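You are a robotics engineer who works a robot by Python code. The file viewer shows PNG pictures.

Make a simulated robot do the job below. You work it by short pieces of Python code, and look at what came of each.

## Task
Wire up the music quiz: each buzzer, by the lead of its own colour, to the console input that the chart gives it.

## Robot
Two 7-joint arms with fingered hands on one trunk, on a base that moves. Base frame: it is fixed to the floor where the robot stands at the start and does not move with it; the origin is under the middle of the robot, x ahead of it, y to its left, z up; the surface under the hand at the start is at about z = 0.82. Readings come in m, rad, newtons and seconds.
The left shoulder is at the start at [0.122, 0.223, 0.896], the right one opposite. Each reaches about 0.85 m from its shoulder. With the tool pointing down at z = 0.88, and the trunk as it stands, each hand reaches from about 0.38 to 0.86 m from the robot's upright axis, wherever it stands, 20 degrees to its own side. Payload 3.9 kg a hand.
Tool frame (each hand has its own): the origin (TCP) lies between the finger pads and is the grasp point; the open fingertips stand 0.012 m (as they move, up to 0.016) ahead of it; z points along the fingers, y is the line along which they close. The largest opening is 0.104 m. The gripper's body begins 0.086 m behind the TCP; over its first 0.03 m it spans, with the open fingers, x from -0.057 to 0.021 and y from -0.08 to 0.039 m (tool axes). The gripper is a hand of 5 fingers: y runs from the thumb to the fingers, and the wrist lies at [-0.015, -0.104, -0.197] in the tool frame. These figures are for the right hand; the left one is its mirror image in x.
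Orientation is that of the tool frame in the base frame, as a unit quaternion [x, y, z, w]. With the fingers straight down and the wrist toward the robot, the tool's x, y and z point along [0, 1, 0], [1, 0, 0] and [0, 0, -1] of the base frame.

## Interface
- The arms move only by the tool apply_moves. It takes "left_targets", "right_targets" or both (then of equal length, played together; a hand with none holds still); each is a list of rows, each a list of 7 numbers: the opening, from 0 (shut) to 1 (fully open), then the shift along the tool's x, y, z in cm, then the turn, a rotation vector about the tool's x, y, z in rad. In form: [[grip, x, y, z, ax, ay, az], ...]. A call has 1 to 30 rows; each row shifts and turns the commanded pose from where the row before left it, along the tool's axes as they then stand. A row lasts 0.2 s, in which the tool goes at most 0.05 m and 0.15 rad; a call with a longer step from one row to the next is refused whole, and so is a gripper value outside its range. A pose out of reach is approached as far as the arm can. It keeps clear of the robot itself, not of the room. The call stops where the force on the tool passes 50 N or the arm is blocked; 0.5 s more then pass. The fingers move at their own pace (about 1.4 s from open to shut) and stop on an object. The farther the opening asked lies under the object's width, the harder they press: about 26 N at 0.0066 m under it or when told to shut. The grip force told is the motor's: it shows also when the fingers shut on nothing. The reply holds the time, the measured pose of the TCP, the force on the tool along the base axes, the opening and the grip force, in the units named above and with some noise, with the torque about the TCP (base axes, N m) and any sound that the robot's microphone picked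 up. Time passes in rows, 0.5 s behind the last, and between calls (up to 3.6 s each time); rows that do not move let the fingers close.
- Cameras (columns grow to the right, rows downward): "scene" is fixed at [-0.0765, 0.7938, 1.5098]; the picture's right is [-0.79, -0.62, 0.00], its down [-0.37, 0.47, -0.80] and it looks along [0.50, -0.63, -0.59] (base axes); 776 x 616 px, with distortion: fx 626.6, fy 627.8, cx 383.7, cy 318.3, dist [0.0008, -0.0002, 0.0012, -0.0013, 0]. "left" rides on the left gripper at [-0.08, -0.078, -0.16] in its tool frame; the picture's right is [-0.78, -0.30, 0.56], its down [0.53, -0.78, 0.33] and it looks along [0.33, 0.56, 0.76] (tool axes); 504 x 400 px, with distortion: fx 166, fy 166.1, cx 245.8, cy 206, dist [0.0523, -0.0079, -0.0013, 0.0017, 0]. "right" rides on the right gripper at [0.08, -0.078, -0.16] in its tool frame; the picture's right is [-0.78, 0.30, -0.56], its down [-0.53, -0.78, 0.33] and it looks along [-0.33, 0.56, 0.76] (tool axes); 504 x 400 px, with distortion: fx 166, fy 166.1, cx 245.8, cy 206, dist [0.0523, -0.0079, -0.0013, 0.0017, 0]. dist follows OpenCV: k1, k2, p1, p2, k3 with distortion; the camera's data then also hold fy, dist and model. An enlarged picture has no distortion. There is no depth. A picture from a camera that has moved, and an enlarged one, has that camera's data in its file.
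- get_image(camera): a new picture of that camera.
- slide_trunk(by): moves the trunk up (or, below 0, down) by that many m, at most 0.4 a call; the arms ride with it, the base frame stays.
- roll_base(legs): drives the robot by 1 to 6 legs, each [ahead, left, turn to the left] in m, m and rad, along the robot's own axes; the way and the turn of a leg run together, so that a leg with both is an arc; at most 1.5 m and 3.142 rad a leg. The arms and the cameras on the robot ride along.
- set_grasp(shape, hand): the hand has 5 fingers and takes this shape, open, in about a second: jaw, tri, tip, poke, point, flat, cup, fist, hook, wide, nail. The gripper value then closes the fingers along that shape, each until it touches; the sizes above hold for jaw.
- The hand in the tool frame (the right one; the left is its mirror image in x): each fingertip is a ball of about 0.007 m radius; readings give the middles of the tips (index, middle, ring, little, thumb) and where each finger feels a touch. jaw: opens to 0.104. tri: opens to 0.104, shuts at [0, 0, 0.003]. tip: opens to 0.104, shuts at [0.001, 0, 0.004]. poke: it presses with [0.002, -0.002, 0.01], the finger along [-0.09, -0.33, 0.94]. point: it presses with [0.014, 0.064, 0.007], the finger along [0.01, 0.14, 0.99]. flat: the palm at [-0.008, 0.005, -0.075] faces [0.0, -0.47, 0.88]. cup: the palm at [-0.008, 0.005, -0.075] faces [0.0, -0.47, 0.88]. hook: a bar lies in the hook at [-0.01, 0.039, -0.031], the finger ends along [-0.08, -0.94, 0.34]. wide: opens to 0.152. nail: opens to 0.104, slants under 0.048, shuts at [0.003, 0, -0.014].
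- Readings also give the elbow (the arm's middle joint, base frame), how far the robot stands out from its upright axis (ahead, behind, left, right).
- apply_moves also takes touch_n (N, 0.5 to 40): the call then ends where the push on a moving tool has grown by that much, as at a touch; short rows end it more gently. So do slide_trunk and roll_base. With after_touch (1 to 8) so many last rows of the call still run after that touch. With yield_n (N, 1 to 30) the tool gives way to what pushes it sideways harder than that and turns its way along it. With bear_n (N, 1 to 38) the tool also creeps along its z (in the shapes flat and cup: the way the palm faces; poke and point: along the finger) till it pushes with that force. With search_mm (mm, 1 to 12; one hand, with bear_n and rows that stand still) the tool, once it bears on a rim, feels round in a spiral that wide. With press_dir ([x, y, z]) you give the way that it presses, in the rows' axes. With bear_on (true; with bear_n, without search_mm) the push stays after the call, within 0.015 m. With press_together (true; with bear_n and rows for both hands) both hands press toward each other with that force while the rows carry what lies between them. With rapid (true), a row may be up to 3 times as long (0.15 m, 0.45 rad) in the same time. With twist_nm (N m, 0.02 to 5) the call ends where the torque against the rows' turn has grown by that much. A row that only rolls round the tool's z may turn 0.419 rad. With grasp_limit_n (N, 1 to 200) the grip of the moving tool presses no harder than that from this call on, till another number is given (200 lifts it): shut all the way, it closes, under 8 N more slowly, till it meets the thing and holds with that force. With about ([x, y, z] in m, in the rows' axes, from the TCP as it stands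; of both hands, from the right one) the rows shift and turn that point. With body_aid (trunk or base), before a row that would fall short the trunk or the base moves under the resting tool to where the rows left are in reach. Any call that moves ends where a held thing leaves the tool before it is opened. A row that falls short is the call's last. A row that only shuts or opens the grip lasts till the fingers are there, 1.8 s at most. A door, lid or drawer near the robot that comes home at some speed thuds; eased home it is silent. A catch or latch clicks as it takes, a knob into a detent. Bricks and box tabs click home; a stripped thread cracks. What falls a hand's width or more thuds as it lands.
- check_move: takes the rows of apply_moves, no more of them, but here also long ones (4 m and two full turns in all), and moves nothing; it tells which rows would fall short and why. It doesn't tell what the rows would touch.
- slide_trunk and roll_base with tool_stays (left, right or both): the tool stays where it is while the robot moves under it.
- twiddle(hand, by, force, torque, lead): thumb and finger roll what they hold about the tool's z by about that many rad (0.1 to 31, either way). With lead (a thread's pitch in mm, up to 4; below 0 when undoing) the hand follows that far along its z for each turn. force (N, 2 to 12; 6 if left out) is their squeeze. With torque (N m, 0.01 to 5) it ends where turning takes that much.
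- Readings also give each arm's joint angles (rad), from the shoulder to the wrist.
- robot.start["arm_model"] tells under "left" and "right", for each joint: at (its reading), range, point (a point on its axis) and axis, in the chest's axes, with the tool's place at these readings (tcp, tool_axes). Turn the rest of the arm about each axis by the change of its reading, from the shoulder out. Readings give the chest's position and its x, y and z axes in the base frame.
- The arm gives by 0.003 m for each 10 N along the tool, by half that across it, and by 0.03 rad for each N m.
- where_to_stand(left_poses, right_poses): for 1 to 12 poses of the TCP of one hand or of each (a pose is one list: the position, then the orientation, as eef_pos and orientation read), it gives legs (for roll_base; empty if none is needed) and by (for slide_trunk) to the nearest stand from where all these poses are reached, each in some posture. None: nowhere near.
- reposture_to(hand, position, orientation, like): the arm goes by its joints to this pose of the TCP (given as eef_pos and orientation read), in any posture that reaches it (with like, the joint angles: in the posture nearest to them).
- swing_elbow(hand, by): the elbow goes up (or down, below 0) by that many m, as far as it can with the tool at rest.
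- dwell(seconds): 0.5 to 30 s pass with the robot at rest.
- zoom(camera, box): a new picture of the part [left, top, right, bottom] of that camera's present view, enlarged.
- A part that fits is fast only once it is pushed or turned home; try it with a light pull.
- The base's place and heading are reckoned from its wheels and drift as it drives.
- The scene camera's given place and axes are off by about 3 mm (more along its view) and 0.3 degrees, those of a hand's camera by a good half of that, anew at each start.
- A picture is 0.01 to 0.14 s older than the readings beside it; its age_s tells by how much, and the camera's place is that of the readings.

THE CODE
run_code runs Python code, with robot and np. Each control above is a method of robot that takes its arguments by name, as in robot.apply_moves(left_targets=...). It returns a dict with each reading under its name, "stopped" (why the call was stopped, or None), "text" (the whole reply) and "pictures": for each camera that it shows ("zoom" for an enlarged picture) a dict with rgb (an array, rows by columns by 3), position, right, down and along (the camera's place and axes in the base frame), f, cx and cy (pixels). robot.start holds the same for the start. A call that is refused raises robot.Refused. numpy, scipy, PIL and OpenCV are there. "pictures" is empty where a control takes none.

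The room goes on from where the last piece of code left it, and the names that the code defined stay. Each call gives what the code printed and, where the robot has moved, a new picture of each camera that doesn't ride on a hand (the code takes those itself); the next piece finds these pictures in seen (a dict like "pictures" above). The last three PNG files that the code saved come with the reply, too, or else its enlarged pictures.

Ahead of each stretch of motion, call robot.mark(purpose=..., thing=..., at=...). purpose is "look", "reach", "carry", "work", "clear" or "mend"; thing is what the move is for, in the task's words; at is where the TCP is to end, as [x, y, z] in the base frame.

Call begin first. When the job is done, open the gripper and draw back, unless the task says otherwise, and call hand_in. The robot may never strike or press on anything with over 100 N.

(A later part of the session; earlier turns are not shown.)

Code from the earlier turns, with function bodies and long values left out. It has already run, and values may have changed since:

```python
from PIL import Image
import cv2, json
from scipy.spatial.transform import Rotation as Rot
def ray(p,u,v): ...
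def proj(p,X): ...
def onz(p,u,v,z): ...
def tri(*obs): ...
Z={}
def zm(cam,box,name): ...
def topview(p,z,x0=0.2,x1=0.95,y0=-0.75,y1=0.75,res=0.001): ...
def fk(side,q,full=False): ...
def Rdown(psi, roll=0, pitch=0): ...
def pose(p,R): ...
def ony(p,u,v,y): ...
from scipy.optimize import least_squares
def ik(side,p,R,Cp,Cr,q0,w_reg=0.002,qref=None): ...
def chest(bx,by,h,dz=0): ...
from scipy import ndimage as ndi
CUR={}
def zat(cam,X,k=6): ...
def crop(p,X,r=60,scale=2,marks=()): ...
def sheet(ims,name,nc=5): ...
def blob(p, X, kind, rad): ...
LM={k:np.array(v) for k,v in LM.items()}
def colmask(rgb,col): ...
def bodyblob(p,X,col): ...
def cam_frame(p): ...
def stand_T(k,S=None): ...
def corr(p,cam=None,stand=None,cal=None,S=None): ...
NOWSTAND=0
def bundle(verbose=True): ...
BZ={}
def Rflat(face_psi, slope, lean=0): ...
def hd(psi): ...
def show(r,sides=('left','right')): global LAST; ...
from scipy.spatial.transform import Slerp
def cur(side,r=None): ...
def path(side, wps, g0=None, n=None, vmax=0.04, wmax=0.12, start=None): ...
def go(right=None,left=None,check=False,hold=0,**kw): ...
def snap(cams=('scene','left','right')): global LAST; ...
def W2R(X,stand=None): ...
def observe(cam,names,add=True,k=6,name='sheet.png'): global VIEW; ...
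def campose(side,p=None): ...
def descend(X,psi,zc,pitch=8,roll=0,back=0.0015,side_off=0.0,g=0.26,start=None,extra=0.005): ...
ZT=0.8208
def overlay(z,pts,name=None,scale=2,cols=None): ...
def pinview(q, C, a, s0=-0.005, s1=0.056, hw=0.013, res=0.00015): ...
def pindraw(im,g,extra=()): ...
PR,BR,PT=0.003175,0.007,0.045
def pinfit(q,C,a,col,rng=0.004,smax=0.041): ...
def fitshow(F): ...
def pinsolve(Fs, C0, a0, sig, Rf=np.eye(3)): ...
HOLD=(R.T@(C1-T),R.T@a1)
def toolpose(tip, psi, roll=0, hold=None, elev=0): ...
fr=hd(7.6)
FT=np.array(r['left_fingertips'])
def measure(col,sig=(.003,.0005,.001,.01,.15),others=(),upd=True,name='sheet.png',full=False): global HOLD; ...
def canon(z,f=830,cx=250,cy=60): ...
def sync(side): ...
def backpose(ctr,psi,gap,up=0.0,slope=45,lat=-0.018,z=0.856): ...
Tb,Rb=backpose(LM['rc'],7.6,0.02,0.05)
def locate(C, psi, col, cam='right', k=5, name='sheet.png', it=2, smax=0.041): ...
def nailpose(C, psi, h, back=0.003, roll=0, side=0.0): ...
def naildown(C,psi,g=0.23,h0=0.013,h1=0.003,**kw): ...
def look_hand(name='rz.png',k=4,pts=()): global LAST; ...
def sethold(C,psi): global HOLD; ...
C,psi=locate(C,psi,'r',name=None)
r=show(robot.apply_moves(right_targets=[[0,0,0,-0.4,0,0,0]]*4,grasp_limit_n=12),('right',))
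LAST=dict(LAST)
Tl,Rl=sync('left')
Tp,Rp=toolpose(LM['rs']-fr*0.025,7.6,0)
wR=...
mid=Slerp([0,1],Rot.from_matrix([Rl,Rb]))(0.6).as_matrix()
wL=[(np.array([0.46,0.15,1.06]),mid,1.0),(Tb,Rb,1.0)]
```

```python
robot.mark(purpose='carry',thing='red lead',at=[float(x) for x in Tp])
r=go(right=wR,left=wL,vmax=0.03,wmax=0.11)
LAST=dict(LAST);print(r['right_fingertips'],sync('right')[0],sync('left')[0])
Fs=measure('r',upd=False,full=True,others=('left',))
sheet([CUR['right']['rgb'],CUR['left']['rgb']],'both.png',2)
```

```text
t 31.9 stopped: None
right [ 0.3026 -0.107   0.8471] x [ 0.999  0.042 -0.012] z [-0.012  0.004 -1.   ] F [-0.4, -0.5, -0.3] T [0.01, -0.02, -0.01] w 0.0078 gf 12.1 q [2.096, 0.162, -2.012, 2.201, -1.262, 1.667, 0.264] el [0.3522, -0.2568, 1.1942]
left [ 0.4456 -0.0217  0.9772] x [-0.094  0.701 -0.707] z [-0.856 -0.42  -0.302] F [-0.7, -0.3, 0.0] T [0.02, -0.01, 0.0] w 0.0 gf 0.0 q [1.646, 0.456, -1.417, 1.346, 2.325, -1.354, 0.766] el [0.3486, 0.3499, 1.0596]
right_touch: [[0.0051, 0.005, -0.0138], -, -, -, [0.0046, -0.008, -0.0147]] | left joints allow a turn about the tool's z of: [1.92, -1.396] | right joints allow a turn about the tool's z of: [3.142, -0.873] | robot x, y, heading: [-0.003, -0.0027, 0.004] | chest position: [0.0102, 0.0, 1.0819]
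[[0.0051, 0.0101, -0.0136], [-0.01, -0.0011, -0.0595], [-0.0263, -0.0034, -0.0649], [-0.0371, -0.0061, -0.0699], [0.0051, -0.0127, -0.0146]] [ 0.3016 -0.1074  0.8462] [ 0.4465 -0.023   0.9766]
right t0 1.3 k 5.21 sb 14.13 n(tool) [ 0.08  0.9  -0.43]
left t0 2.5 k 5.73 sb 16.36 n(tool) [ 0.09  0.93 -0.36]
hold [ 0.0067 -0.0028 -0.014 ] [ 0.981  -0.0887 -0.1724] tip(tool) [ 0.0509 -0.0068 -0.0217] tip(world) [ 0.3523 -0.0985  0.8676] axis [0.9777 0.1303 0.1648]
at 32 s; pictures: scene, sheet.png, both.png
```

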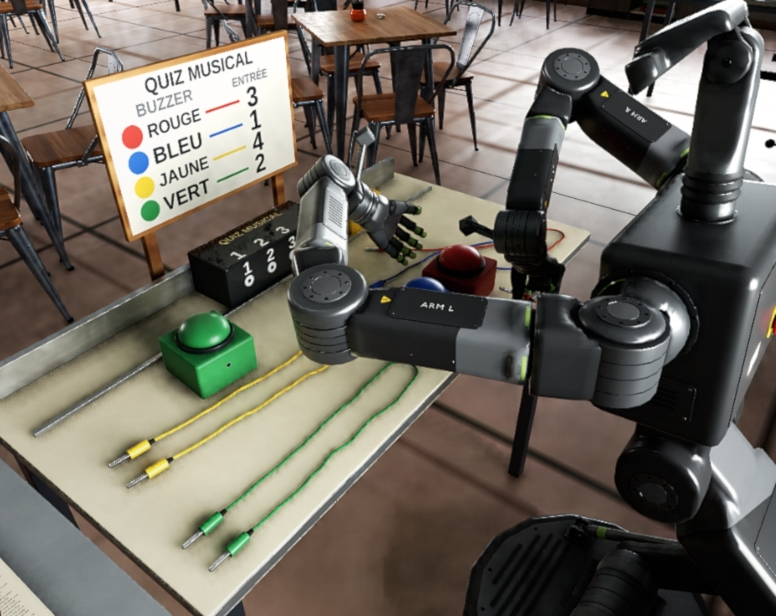

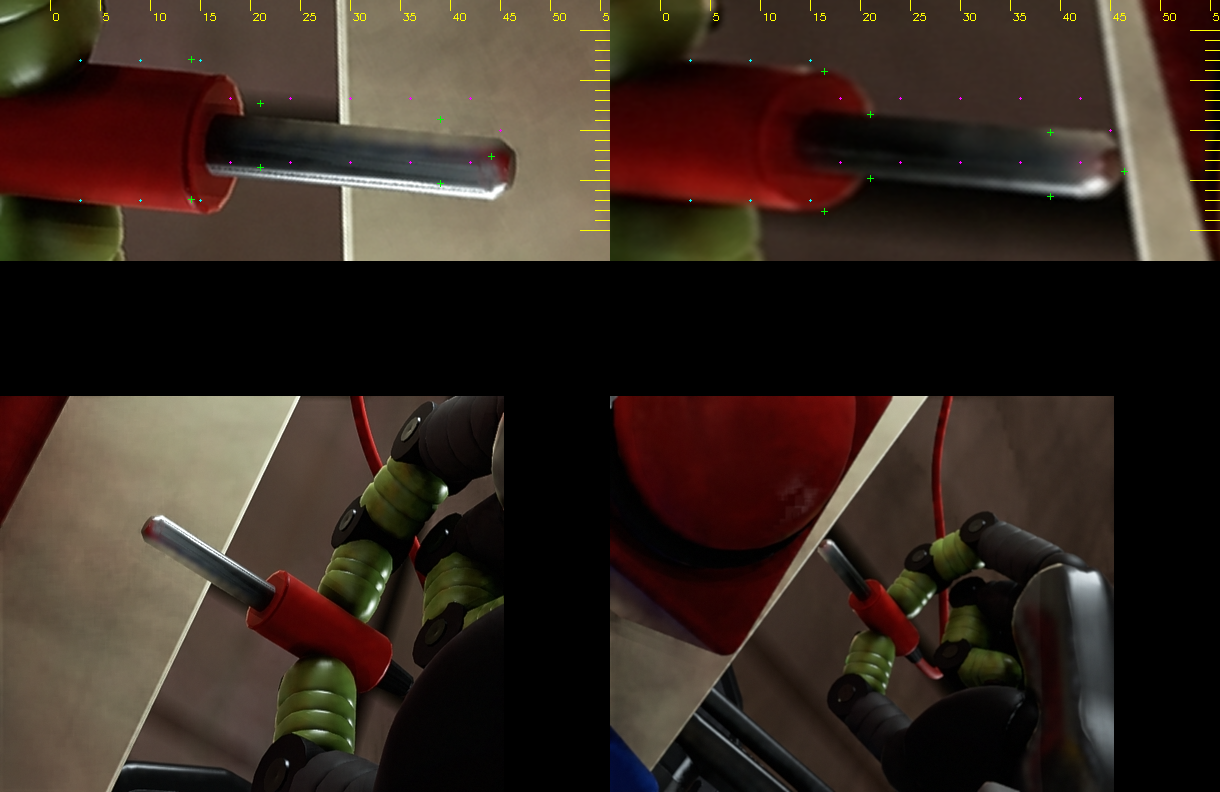

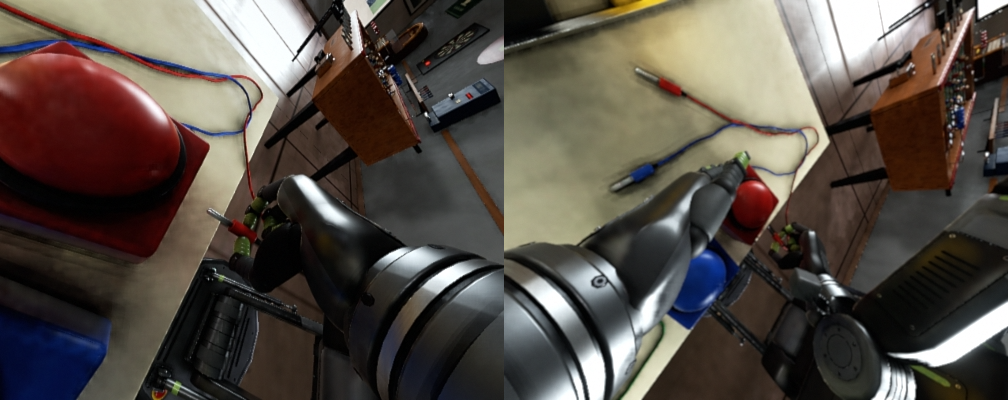

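```python
def pinfit(q,C,a,col,rng=0.005,smax=0.041):
    im,n,g=pinview(q,C,a);s0,hw,res=g;I=np.sqrt(ndi.gaussian_filter(im.astype(float),(1.0,2.5,0)))
    Gy=np.abs(np.gradient(I,axis=0)).sum(2);H,W=I.shape[:2]
    m=colmask(cv2.GaussianBlur(im,(5,5),0),col).astype(np.uint8)
    m=cv2.morphologyEx(m,cv2.MORPH_CLOSE,np.ones((31 if col=='y' else 15,1),np.uint8))
    Gm=np.gradient(ndi.gaussian_filter(m.astype(float),(2,1)),axis=0)
    ix=lambda s:np.clip(np.round((s-s0)/res).astype(int),0,W-1);iy=lambda t:np.clip(np.round((t+hw)/res).astype(int),0,H-1)
    ss=np.arange(0.021,smax,0.0005);sbd=np.arange(0.006,0.013,0.0005)
    T0,K=np.meshgrid(np.arange(-rng,rng,0.00005),np.arange(-0.2,0.2,0.003),indexing='ij')
    tt=T0[...,None]+K[...,None]*(ss-0.03);tb=T0[...,None]+K[...,None]*(sbd-0.03);cs=np.sqrt(1+K**2)[...,None]
    sc=sum(np.sqrt(Gy[iy(tt+e*cs),ix(ss)]).mean(-1) for e in (-PR,PR))
    sc=sc+1.0*sum(np.sqrt(Gy[iy(tb+e*cs),ix(sbd)]).mean(-1) for e in (-BR,BR))+4*(Gm[iy(tb-BR*cs),ix(sbd)].mean(-1)-Gm[iy(tb+BR*cs),ix(sbd)].mean(-1))
    i,j=np.unravel_index(sc.argmax(),sc.shape);t0,k=T0[i,j],K[i,j]
    v=C+a*0.015-q['position'];v/=np.linalg.norm(v);ct=abs(v@a)/np.sqrt(1-(v@a)**2);ends=[]
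    for e in (-0.006,0.006,-0.0055,0.0055):
        sl=np.arange(0.006,0.028,res);row=m[iy(t0+k*(sl-0.03)+e),ix(sl)];idx=np.nonzero(row)[0]
        if len(idx)>5:
            gaps=np.nonzero(np.diff(idx)>12)[0];last=idx[gaps[0]] if len(gaps) else idx[-1]
            ends.append(0.006+(last+0.5)*res-np.sqrt(0.0066**2-e*e)*ct)
    sb=np.mean(ends) if len(ends)==4 and np.ptp(ends)<0.003 else np.nan
    return dict(t0=t0,k=k,sb=sb,n=n,im=im,g=g,C=C,a=a,q=q)
Fs=measure('r',sig=(.003,.001,.0004,.15,.15),upd=False,others=('left','scene'))
zs=zat('scene',LM['rs']-fr*0.02,6);overlay(zs,[LM['rs']],'sz.png',1)
zs=robot.zoom(camera='scene',box=[350,190,600,330])['pictures']['zoom'];Image.fromarray(zs['rgb']).save('sz2.png')
```

```text
right t0 2.45 k 4.53 sb 16.87 n(tool) [ 0.08  0.9  -0.43]
left t0 2.4 k 5.21 sb 17.02 n(tool) [ 0.09  0.93 -0.36]
scene t0 -0.1 k 9.17 sb nan n(tool) [ 0.05  0.56 -0.83]
hold [ 0.0086 -0.0021 -0.0152] [ 0.9999 -0.0094 -0.0111] tip(tool) [ 0.0536 -0.0025 -0.0157] tip(world) [ 0.3551 -0.1026  0.8615] axis [0.9987 0.0518 0.0035]
at 32 s; pictures: sheet.png, sz.png, sz2.png
```

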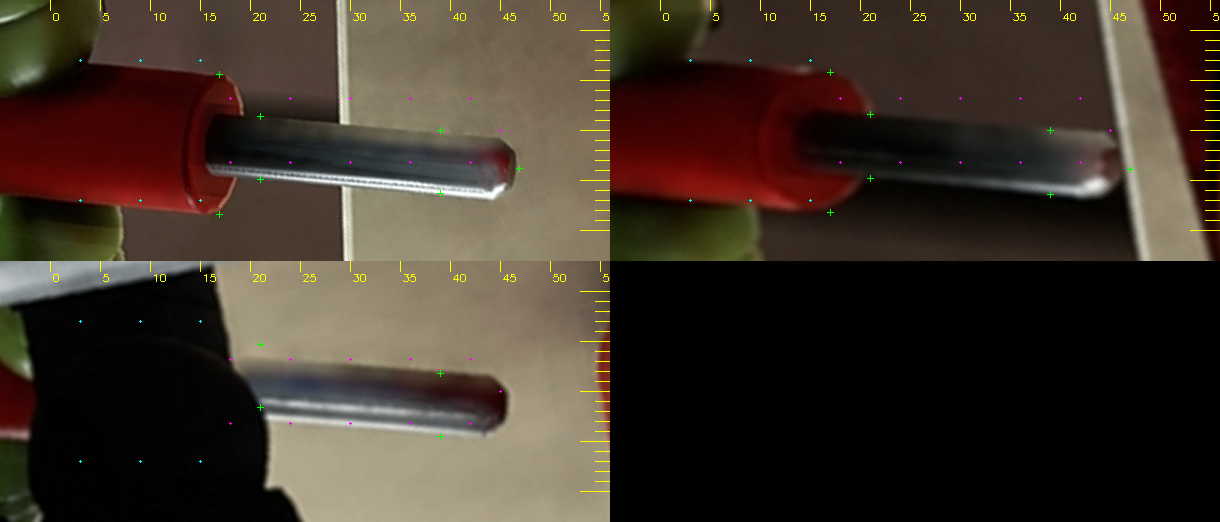

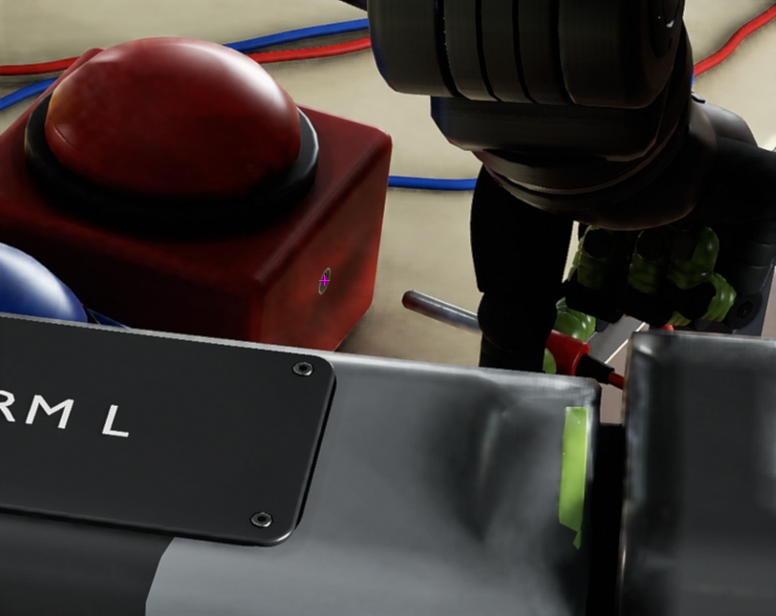

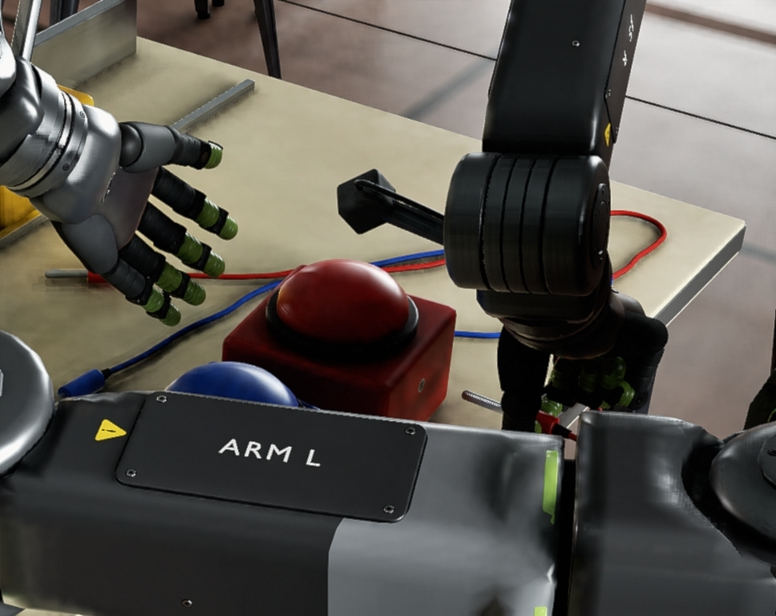

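```python
def boxpts(c,psi,h=0.0535,ztop=None,r=0.003):
    f=hd(psi);l=np.cross([0,0,1],f);return f,l
def boxoverlay(z,c,psi,scale=2,h=0.0535,r=0.003,H=0.066):
    # silhouette lines of a box with rounded edges, drawn dotted
    q=corr(z);f,l=boxpts(c,psi);up=np.array([0,0,1.]);pts=[];zt=ZT+H
    cs=[np.array([c[0],c[1],zt-r])+f*a*(h-r)+l*b*(h-r) for a,b in [(-1,-1),(-1,1),(1,1),(1,-1)]]
    edges=[(cs[i],cs[(i+1)%4]) for i in range(4)]+[(p,p-up*(H-2*r)) for p in cs]
    mid=np.array([c[0],c[1],ZT+H/2])
    for A,B in edges:
        d=(B-A)/np.linalg.norm(B-A)
        for t in np.linspace(0.05,0.95,10):
            X=A+(B-A)*t;n=np.cross(X-q['position'],d);n/=np.linalg.norm(n);n*=np.sign(n@(X-mid));pts.append(X+n*r)
    im=cv2.resize(z['rgb'],None,fx=scale,fy=scale,interpolation=cv2.INTER_CUBIC)
    im=(255*(im/255.)**0.6).astype(np.uint8)
    for u,v in proj(q,np.array(pts)): cv2.circle(im,(int(round((u+.5)*scale-.5)),int(round((v+.5)*scale-.5))),1,(0,255,255),-1)
    return im
zr=zat('right',LM['rs']+[0.01,0,0.02],2.5);zl=zat('left',LM['rs']+[0.03,0,0.02],4)
Image.fromarray(boxoverlay(zr,LM['rc'],7.6)).save('rz.png');Image.fromarray(boxoverlay(zl,LM['rc'],7.6)).save('lz.png')
zs=zat('scene',LM['rc'],6);Image.fromarray(boxoverlay(zs,LM['rc'],7.6,1)).save('sz.png')
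```

```text
at 32 s; pictures: rz.png, lz.png, sz.png
```

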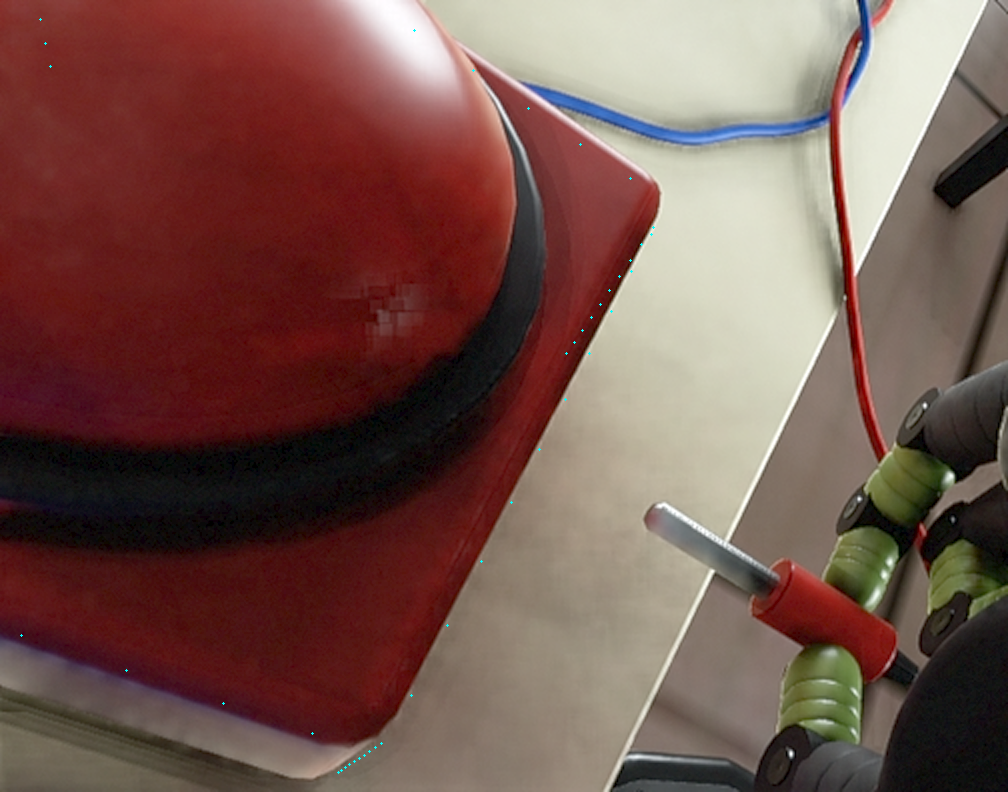

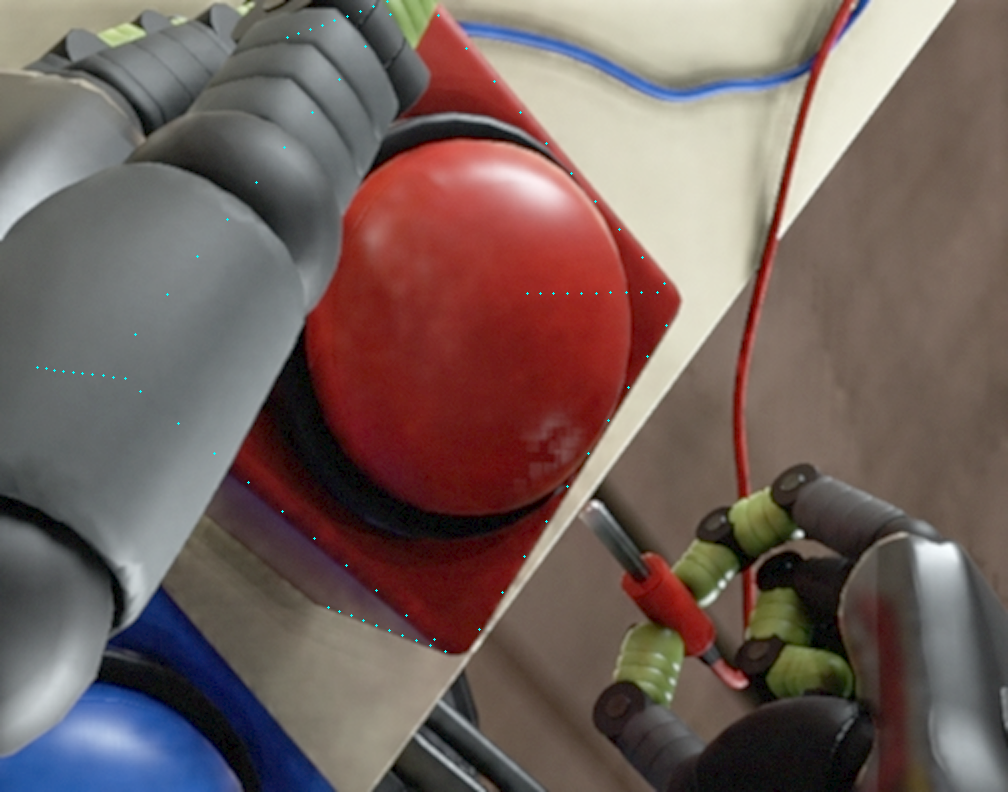

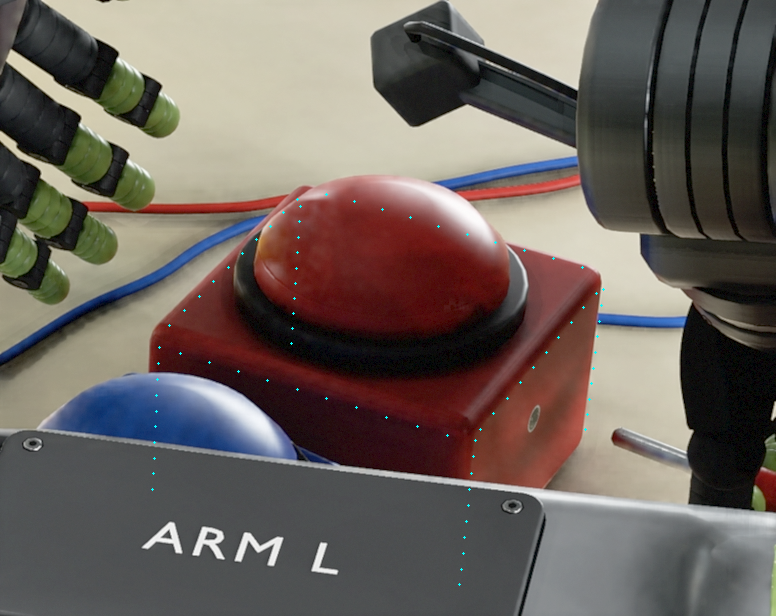

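```python
def boxhull(q,c,psi,h,H,r):
    f=hd(psi);l=np.cross([0,0,1],f);pts=[]
    th=np.linspace(0,2*np.pi,48,endpoint=False)
    for a in (-1,1):
        for b in (-1,1):
            for zz in (ZT+r,ZT+H-r):
                X=np.array([c[0],c[1],zz])+(f*a+l*b)*(h-r);v=X-q['position'];v/=np.linalg.norm(v);e1=np.cross(v,[0.3,0.5,0.1]);e1/=np.linalg.norm(e1);e2=np.cross(v,e1)
                pts.append(X+r*(np.outer(np.cos(th),e1)+np.outer(np.sin(th),e2)))
    uv=proj(q,np.vstack(pts));from scipy.spatial import ConvexHull
    return ConvexHull(uv)
def hulld(hl,pts): return (pts@hl.equations[:,:2].T+hl.equations[:,2]).max(1)
def outline(z,col,c,psi,BM,tol=0.003,stand=None):
    q=corr(z,stand=stand);rgb=cv2.GaussianBlur(z['rgb'],(3,3),0);m=colmask(rgb,col).astype(np.uint8)
    m=cv2.morphologyEx(m,cv2.MORPH_OPEN,np.ones((3,3),np.uint8))
    hsv=cv2.cvtColor(rgb,cv2.COLOR_RGB2HSV).astype(int);tab=(hsv[...,0]>12)&(hsv[...,0]<45)&(hsv[...,1]<125)&(hsv[...,2]>55)
    cs,_=cv2.findContours(m,cv2.RETR_LIST,cv2.CHAIN_APPROX_NONE);pts=np.vstack([k[:,0] for k in cs]).astype(float)
    Hh,Ww=m.shape;pts=pts[(pts[:,0]>7)&(pts[:,1]>7)&(pts[:,0]<Ww-8)&(pts[:,1]<Hh-8)]
    hl=boxhull(q,c,psi,*BM);sc=((np.r_[c[:2],ZT+0.05]-q['position'])@q['along'])/q['f']
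    D=pts@hl.equations[:,:2].T+hl.equations[:,2];d=D.max(1);N=hl.equations[D.argmax(1),:2];out=[]
    G=rgb.astype(float)
    for p,n_,d_ in zip(pts,N,d):
        if abs(d_*sc)>tol: continue
        o=np.round(p+n_*5).astype(int)
        if not tab[o[1],o[0]]: continue
        s=np.arange(-4,5.01,0.25);pr=np.stack([ndi.map_coordinates(G[...,k],[p[1]+s*n_[1],p[0]+s*n_[0]],order=1) for k in range(3)],1)
        w=(pr-pr[0])@(pr[-1]-pr[0])/((pr[-1]-pr[0])**2).sum();i=np.argmax(w>0.5);out.append(p+n_*(s[i]-0.125))
    return dict(z=z,q=q,pts=np.array(out)[::2],sc=sc,stand=stand)
def drawfit(O,c,psi,BM):
    im=(255*(O['z']['rgb']/255.)**0.7).astype(np.uint8);hl=boxhull(O['q'],c,psi,*BM)
    cv2.polylines(im,[np.round(hl.points[hl.vertices]).astype(np.int32)],True,(0,255,255),1)
    for u,v in O['pts']: cv2.circle(im,(int(round(u)),int(round(v))),0,(255,0,255),-1)
    return im
BM=[0.053,0.068,0.003]
Z['s5']['cam']='scene';Z['s3']['cam']='scene'
gc0=LM['gs']+hd(-4)*0.053
OL={'g_s':(outline(Z['s5'],'g',gc0,-4,BM),'g'),'r_r0':(outline(BZ['red'],'r',LM['rc'],7.6,BM),'r'),'r_r':(outline(zr,'r',LM['rc'],7.6,BM),'r'),'r_l':(outline(zl,'r',LM['rc'],7.6,BM),'r'),
    'r_s':(outline(zs,'r',LM['rc'],7.6,BM),'r'),'r_s0':(outline(Z['s3'],'r',LM['rc'],7.6,BM),'r'),'b_l':(outline(BZ['blue'],'b',LM['bc'],-2.9,BM),'b')}
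keys=list(OL)
def f_(x,det=False):
    bm=x[:3];B={'g':x[3:6],'r':x[6:9],'b':x[9:12]};r=[];dd={}
    for i,k in enumerate(keys):
        O,cn=OL[k];b=B[cn];off=x[12+2*i:14+2*i]
        d=hulld(boxhull(O['q'],b[:2],np.degrees(b[2]),*bm),O['pts']-off/O['sc'])*O['sc'];dd[k]=d;r+=list(d/0.0002/np.sqrt(len(d))*5)+list(off/0.0008)
    return dd if det else np.array(r)
x0=np.r_[BM,gc0[:2],np.radians(-4),LM['rc'][:2],np.radians(7.6),LM['bc'][:2],np.radians(-2.9),np.zeros(2*len(keys))]
s=least_squares(f_,x0,x_scale=1e-3,loss='cauchy',f_scale=0.5,diff_step=None);x=s.x
print(x[:3],x[3:5],np.degrees(x[5]),x[6:8],np.degrees(x[8]),x[9:11],np.degrees(x[11]))
dd=f_(x,True)
for i,k in enumerate(keys): print(k,len(dd[k]),(x[12+2*i:14+2*i]*1e3).round(2),(np.median(np.abs(dd[k]))*1e3).round(2))
B={'g':x[3:6],'r':x[6:9],'b':x[9:12]}
sheet([cv2.resize(drawfit(OL[k][0],B[OL[k][1]][:2],np.degrees(B[OL[k][1]][2]),x[:3]),(504,396),interpolation=cv2.INTER_AREA) for k in keys if k!='r_s0'],'sheet.png',3)
```

```text
[0.0549 0.069  0.0056] [0.6371 0.3519] -4.289695054148349 [ 0.4324 -0.0863] 7.431628955721111 [0.42   0.0521] -3.389983639955011
g_s 475 [0.04 1.75] 0.08
r_r0 174 [0.54 0.59] 0.12
r_r 161 [-0.8  -0.82] 0.03
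r_l 157 [ 0.06 -0.68] 0.1
r_s 212 [-0.96  0.86] 0.06
r_s0 111 [-1.03  0.91] 0.1
b_l 217 [ 0.2  -0.37] 0.08
at 32 s; pictures: sheet.png
```

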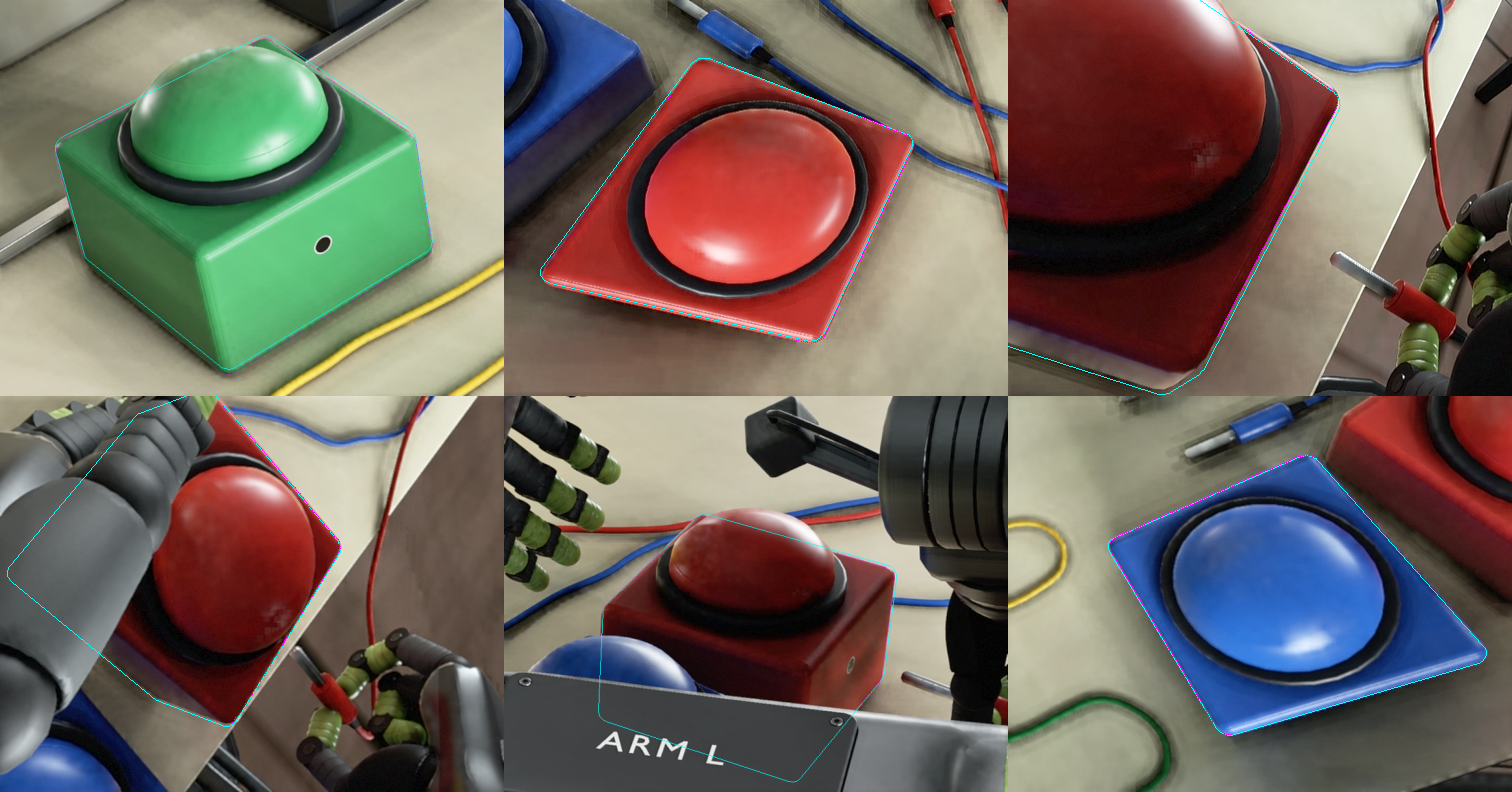

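```python
def solve_hold(Fs,sig=(.003,.0008,.0008,.1,.05),upd=True):
    global HOLD
    T,R=campose('right');Rw,tw=stand_T(NOWSTAND);T=Rw@T+tw;R=Rw@R;C=T+R@HOLD[0];a=R@HOLD[1]
    y=R[:,1]-a*(a@R[:,1]);y/=np.linalg.norm(y)
    C1,a1=pinsolve(Fs,C,a,sig,np.array([a,y,np.cross(a,y)]).T);H=(R.T@(C1-T),R.T@a1)
    print('hold',H[0],H[1],'tip(tool)',H[0]+H[1]*PT,'tip(world)',C1+a1*PT,'yaw,elev',np.degrees([np.arctan2(a1[1],a1[0]),np.arcsin(a1[2])]).round(1))
    if upd: HOLD=H
    return C1+a1*PT,a1
Fs[2].update(t0=0.00056,k=0.07,sd=0.0004);Fs[0]['sb']=0.0164
solve_hold([Fs[0]],upd=False);solve_hold([Fs[0],Fs[2]])
BH=0.0548;LM_rc=np.array([0.4324,-0.0863,0.89])
def backpose(ctr,psi,gap,up=0.0,slope=45,lat=-0.018,z=0.858):
    f=hd(psi);l=np.cross([0,0,1],f);R=Rflat(psi,slope,3)
    tip=np.array([ctr[0],ctr[1],z+up])+f*(BH+0.007+gap)+l*(lat+up*0.6)
    return tip-R@FT[1],R
fr=hd(7.5);SR=LM['rs']+np.array([-0.0004,0.0003,0])
Tp,Rp=toolpose(SR-fr*0.006,7.5,0)
Tb1,Rb=backpose(LM_rc,7.5,0.012,0.008);Tb2,_=backpose(LM_rc,7.5,0.002,0.0)
print(Tp,Tb2,LAST['left_fingertips'])
go(right=[(Tp,Rp,0)],left=[(Tb1,Rb,1.0),(Tb2,Rb,1.0)],check=True,vmax=0.012,wmax=0.05);
```

```text
hold [ 0.0081 -0.0021 -0.0152] [ 1.     -0.007  -0.0058] tip(tool) [ 0.0531 -0.0024 -0.0155] tip(world) [ 0.3546 -0.1027  0.8613] yaw,elev [ 2.8 -0.1]
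hold [ 0.0077 -0.0019 -0.0141] [ 1.      0.0005 -0.0063] tip(tool) [ 0.0527 -0.0019 -0.0144] tip(world) [ 0.3543 -0.1033  0.8603] yaw,elev [ 2.4 -0.1]
[ 0.3201 -0.1034  0.8467] [ 0.4339 -0.0506  0.9267] [[-0.0126, 0.093, -0.0211], [0.009, 0.1063, -0.0195], [0.0332, 0.0965, -0.0244], [0.0547, 0.0746, -0.0334], [-0.0414, 0.057, -0.0471]]
8 rows: every row is in reach
left fingertips at the last pose, as now bent (base frame): [[0.497, -0.104, 0.882], [0.5, -0.097, 0.857], [0.497, -0.073, 0.848], [0.492, -0.04, 0.85], [0.504, -0.093, 0.933]]
right fingertips at the last pose, as now bent (base frame): [[0.326, -0.112, 0.861], [0.31, -0.102, 0.906], [0.293, -0.102, 0.912], [0.282, -0.101, 0.917], [0.323, -0.089, 0.862]]
at 32 s; pictures: scene
```

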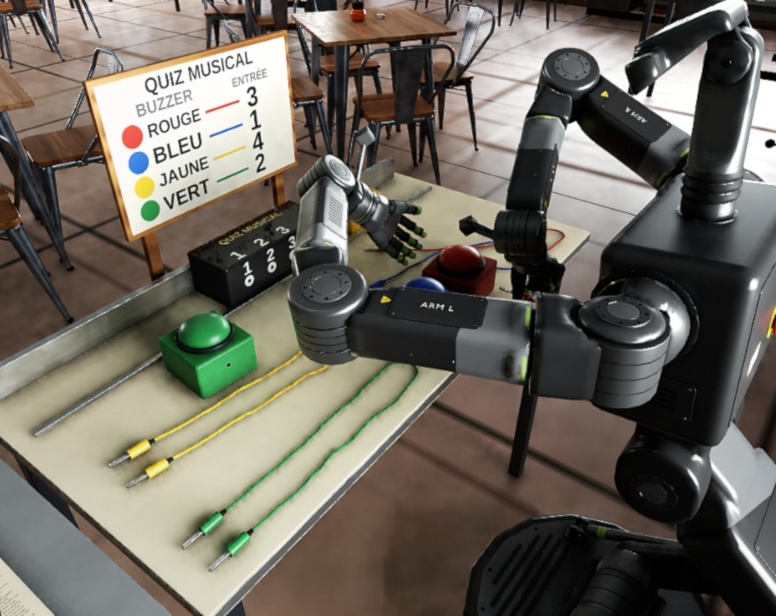

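```python
Tb2,_=backpose(LM_rc,7.5,0.0025,0.0)
robot.mark(purpose='carry',thing='red lead',at=[float(x) for x in Tp])
r=go(right=[(Tp,Rp,0)],left=[(Tb1,Rb,1.0),(Tb2,Rb,1.0)],vmax=0.012,wmax=0.05,hold=1)
LAST=dict(LAST);print(r['right_fingertips'],sync('right')[0],sync('left')[0])
Fs=measure('r',sig=(.003,.0008,.0008,.1,.05),upd=False,others=('scene',))
zs=zat('scene',LM['rs']-fr*0.02,6);overlay(zs,[LM['rs']],'sz.png',1)
sheet([CUR['right']['rgb'],CUR['left']['rgb']],'both.png',2)
```

```text
t 34.0 stopped: None
right [ 0.3199 -0.1025  0.8463] x [ 0.992  0.13  -0.002] z [-0.002  0.006 -1.   ] F [-0.1, -0.6, -0.2] T [0.02, 0.02, -0.02] w 0.0081 gf 11.8 q [2.096, 0.164, -2.019, 2.175, -1.328, 1.681, 0.162] el [0.3545, -0.2601, 1.1947]
left [ 0.4316 -0.0499  0.9259] x [-0.087  0.705 -0.704] z [-0.861 -0.409 -0.303] F [0.1, 0.5, 0.8] T [0.01, -0.01, -0.01] w 0.0 gf 0.0 q [1.566, 0.412, -1.459, 1.372, 2.274, -1.257, 0.742] el [0.353, 0.3377, 1.0371]
right_touch: [[0.0036, 0.0044, -0.0142], -, -, -, [0.0047, -0.008, -0.0154]] | left joints allow a turn about the tool's z of: [1.92, -1.396] | right joints allow a turn about the tool's z of: [3.316, -0.873] | robot x, y, heading: [-0.003, -0.0027, 0.004] | chest position: [0.0109, 0.0005, 1.0822]
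[[0.0036, 0.0103, -0.014], [-0.01, -0.0011, -0.0595], [-0.0263, -0.0034, -0.0649], [-0.0371, -0.0061, -0.0699], [0.0051, -0.0127, -0.0146]] [ 0.3196 -0.1027  0.8468] [ 0.4326 -0.0496  0.9271]
right t0 2.55 k 3.5 sb 14.96 n(tool) [-0.    0.89 -0.46]
scene t0 0.65 k 3.15 sb nan n(tool) [-0.01  0.57 -0.82]
hold [ 0.0076 -0.0013 -0.0144] [ 0.9976  0.0675 -0.0151] tip(tool) [ 0.0525  0.0017 -0.0151] tip(world) [ 0.3718 -0.0976  0.862 ] axis [0.9979 0.0635 0.016 ]
at 34 s; pictures: scene, sheet.png, sz.png, both.png
```

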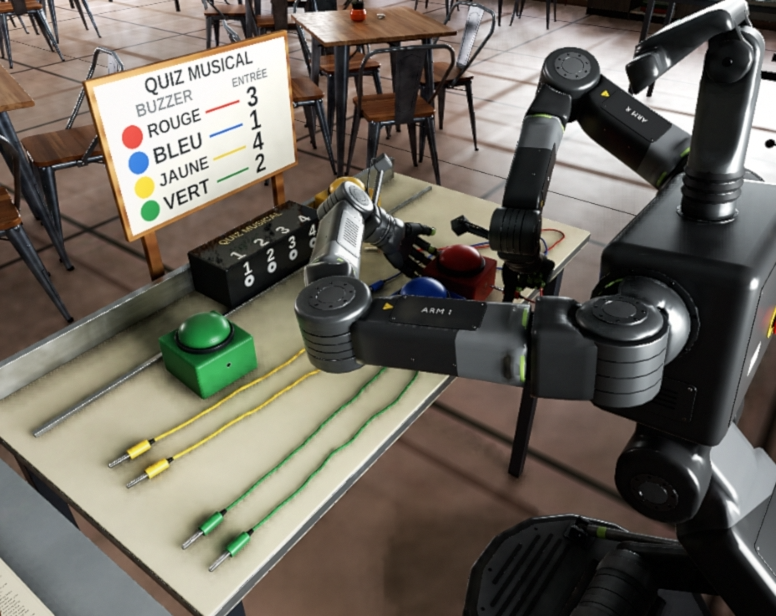

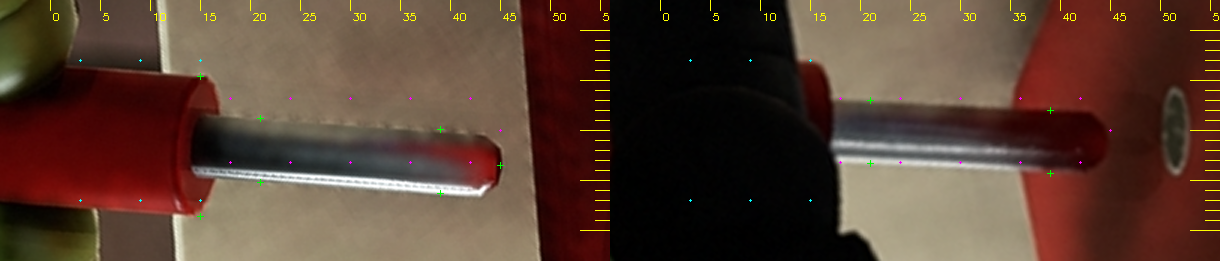

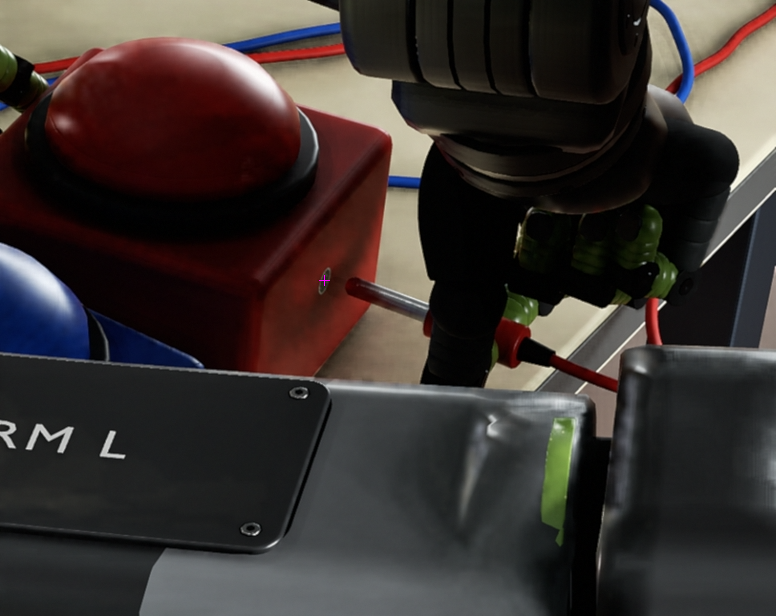

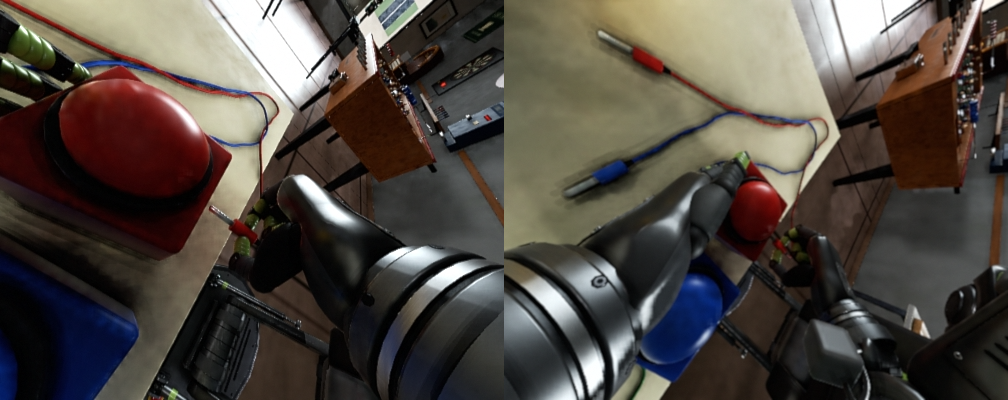

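```python
Fs[1].update(sd=0.0004,t0=0.0005,k=0.045)
tip,ax=solve_hold(Fs)
def rel(tip,S,f):
    l=np.cross([0,0,1],f);d=tip-S;return np.array([d@f,d@l,d[2]])
print('tip rel. socket (in, left, up) mm',(rel(tip,SR,fr)*1e3).round(2))
def rows_w(steps,R,g=0.0):
    Rw,_=stand_T(NOWSTAND)
    return [[g,*[float(x) for x in R.T@(Rw.T@np.array(d))*100],0,0,0] for d in steps]
def feed_steps(tip,ax,S,f,d0,d1,step=0.0015):
    # tip onto the socket's axis at depth d0, then in to d1; the pinch comes onto the axis over the first 10 mm inside
    l=np.cross([0,0,1],f);up=np.array([0,0,1.]);e=rel(tip,S,f);lean=(ax-f*(ax@f))*0.048
    pos=lambda d:S+f*d+lean*np.clip((d-0.003)/0.010,0,1)
    st=[];p=tip.copy()
    if d0 is not None:
        n=max(1,int(np.ceil(np.linalg.norm(pos(d0)-p)/0.002)));st+=[(pos(d0)-p)/n]*n+[np.zeros(3)];p=pos(d0)
    else: d0=e[0];p=pos(d0)
    n=int(np.ceil((d1-d0)/step))
    for d in np.linspace(d0,d1,n+1)[1:]: st.append(pos(d)-p);p=pos(d)
    return st
T,R=cur('right')
st=feed_steps(tip,ax,SR,fr,-0.004,0.014);print(len(st))
robot.mark(purpose='work',thing='red lead',at=[float(x) for x in T+fr*0.036])
r=show(robot.apply_moves(right_targets=rows_w(st,R),touch_n=4))
LAST=dict(LAST);print(r['right_fingertips'],sync('right')[0]-T)
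def views(S,f,k=6):
    snap();zs=zat('scene',S-f*0.02,k);T,R=campose('right');zr=zat('right',T+R@[0.025,0,-0.015],4)
    sheet([cv2.resize(overlay(zs,[S],None,1)[110:506,136:640],(504,396)),zr['rgb']],'views.png',2);return zs,zr
zs,zr=views(SR,fr)
```

```text
hold [ 0.0071 -0.0011 -0.0135] [0.9962 0.0872 0.0087] tip(tool) [ 0.052   0.0028 -0.0131] tip(world) [ 0.3715 -0.0988  0.8599] yaw,elev [ 2.5 -0.4]
tip rel. socket (in, left, up) mm [-7.3  -3.97 -0.89]
17
t 37.1 stopped: stopped in row 13 (right hand): the force on the tool changed by as much as was asked; the commanded pose now lies on the row's line, as far along as the tool got
left [ 0.4318 -0.0498  0.9262] x [-0.088  0.703 -0.706] z [-0.86  -0.411 -0.301] F [0.3, 0.8, -0.4] T [0.01, -0.06, -0.01] w 0.0 gf 0.0 q [1.567, 0.414, -1.459, 1.37, 2.274, -1.257, 0.742] el [0.353, 0.3377, 1.0371]
right [ 0.3308 -0.0984  0.8479] x [0.992 0.13  0.   ] z [-0.     0.006 -1.   ] F [-1.4, 0.2, -0.1] T [-0.01, -0.04, 0.01] w 0.0078 gf 11.8 q [2.093, 0.164, -2.021, 2.135, -1.337, 1.689, 0.126] el [0.3518, -0.2575, 1.1911]
left_touch: [-, -, -, [0.0554, 0.0726, -0.0289], -] | right_touch: [[0.0038, 0.0067, -0.014], -, -, -, [0.0042, -0.0078, -0.015]] | right joints allow a turn about the tool's z of: [3.316, -1.047] | robot x, y, heading: [-0.003, -0.0027, 0.004] | chest position: [0.0108, 0.0005, 1.0822] | stopped in row 13 (right hand): the force on the tool changed by as much as was asked; the commanded pose now lies on the row's line, as far along as the tool got
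[[0.0051, 0.0099, -0.0141], [-0.01, -0.0011, -0.0595], [-0.0263, -0.0034, -0.0649], [-0.0371, -0.0061, -0.0699], [0.003, -0.0138, -0.0148]] [0.0119 0.0038 0.0006]
at 37 s; pictures: scene, views.png
```

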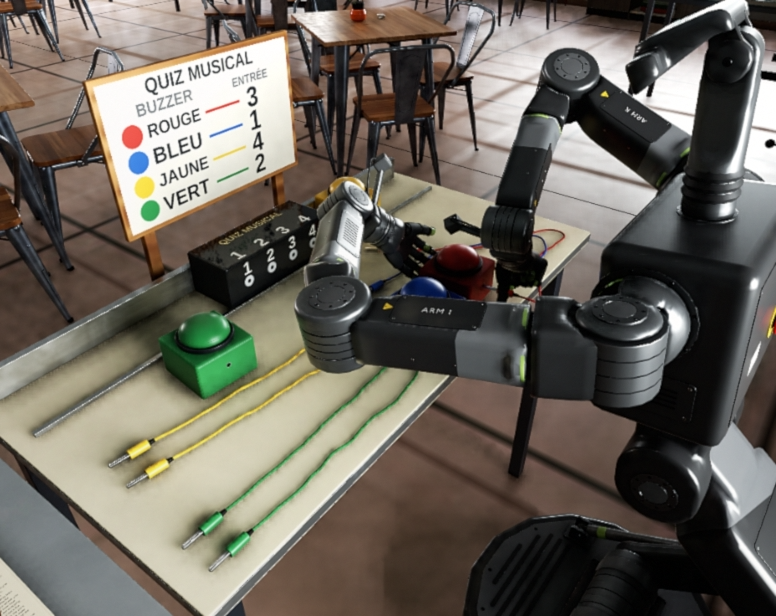

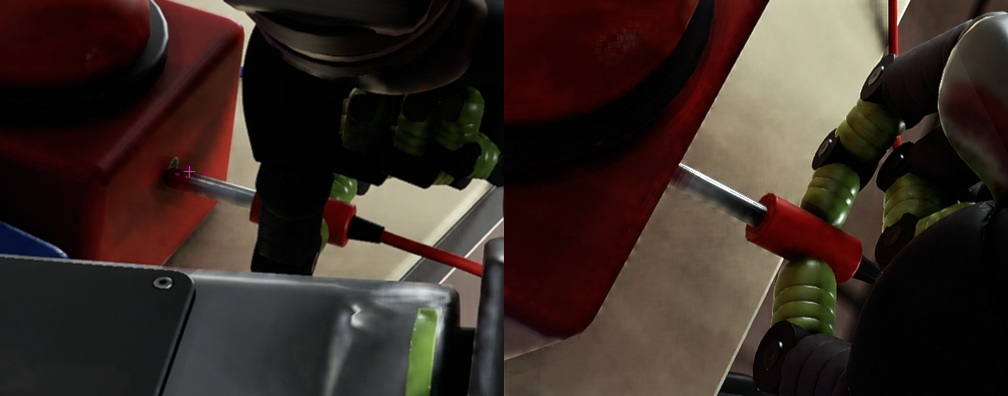

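```python
Fs=measure('r',sig=(.003,.0008,.0008,.1,.05),upd=False,others=('scene',))
zs=zat('scene',LM['rs'],12);c=blob(corr(zs),LM['rs']+fr*0.004,'hole',0.012)
Image.fromarray((255*(zs['rgb']/255.)**0.6).astype(np.uint8)).save('sz.png');print(c,proj(corr(zs),LM['rs']),proj(corr(zs),LM['rs']+fr*0.004),zs['f'])
```

```text
right t0 -4.9 k -9.05 sb 14.1 n(tool) [-0.07  0.87 -0.49]
scene t0 -3.0 k -4.41 sb nan n(tool) [-0.04  0.57 -0.82]
hold [ 0.0067 -0.0012 -0.0134] [ 0.9967 -0.0756  0.028 ] tip(tool) [ 0.0516 -0.0046 -0.0122] tip(world) [ 0.382  -0.0877  0.8596] axis [ 0.9785  0.2048 -0.0258]
[336.498  299.4334] [380.4284 288.1522] [356.9649 280.9801] 7470.7
at 37 s; pictures: sheet.png, sz.png
```

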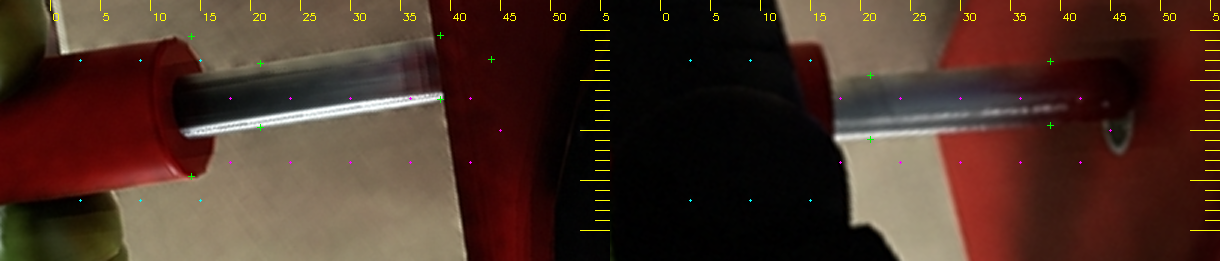

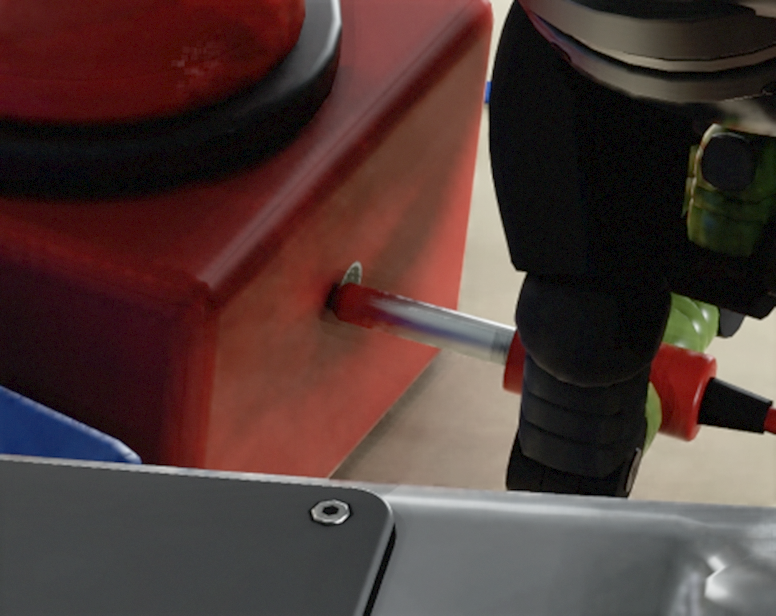

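```python
Fs[1].update(sd=0.0005);solve_hold(Fs)
T,R=sync('right');lf=np.cross([0,0,1],fr)
robot.mark(purpose='mend',thing='red lead',at=[float(x) for x in T-fr*0.003])
r=show(robot.apply_moves(right_targets=rows_w([-fr*0.002,-fr*0.0012-lf*0.001,-lf*0.001,[0,0,0]],R),grasp_limit_n=6))
LAST=dict(LAST);print(r['right_fingertips'],sync('right')[0]-T)
Fs=measure('r',sig=(.003,.0008,.0008,.1,.05),upd=False,others=('scene',))
zs=zat('scene',LM['rs'],12);c=blob(corr(zs),LM['rs']+fr*0.004,'hole',0.008)
Image.fromarray((255*(zs['rgb']/255.)**0.6).astype(np.uint8)).save('sz.png');print(c)
```

```text
hold [ 0.0069 -0.0012 -0.0131] [ 0.9957 -0.0921 -0.0139] tip(tool) [ 0.0517 -0.0054 -0.0138] tip(world) [ 0.382  -0.0869  0.8612] yaw,elev [12.8  0.9]
t 38.2 stopped: None
left [ 0.4317 -0.0499  0.9262] x [-0.09   0.702 -0.707] z [-0.861 -0.411 -0.298] F [-0.8, 0.2, 0.0] T [-0.02, 0.0, 0.02] w 0.0 gf 0.1 q [1.567, 0.414, -1.459, 1.372, 2.274, -1.257, 0.742] el [0.353, 0.3377, 1.0371]
right [ 0.3293 -0.0999  0.848 ] x [ 0.992  0.13  -0.002] z [-0.002  0.006 -1.   ] F [0.8, 0.7, -0.4] T [0.0, 0.0, -0.01] w 0.0076 gf 5.8 q [2.093, 0.166, -2.021, 2.143, -1.335, 1.689, 0.131] el [0.3518, -0.2575, 1.1911]
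right_touch: [[0.004, 0.0058, -0.0136], -, -, -, [0.004, -0.0077, -0.0148]] | right joints allow a turn about the tool's z of: [3.316, -1.047] | robot x, y, heading: [-0.003, -0.0027, 0.004] | chest position: [0.011, 0.0004, 1.0822]
[[0.0037, 0.0099, -0.0126], [-0.01, -0.0011, -0.0595], [-0.0263, -0.0034, -0.0649], [-0.0371, -0.0061, -0.0699], [0.0043, -0.0137, -0.0145]] [-0.0024 -0.0005 -0.0005]
right t0 3.55 k 6.07 sb 15.11 n(tool) [ 0.08  0.9  -0.43]
scene t0 2.7 k 4.87 sb nan n(tool) [ 0.04  0.56 -0.83]
hold [ 0.0069 -0.0009 -0.0133] [ 0.9994  0.0202 -0.0283] tip(tool) [ 0.0519 -0.     -0.0146] tip(world) [ 0.3805 -0.0927  0.8614] axis [0.9934 0.1108 0.0287]
[356.1432 288.336 ]
at 38 s; pictures: scene, sheet.png, sz.png
```

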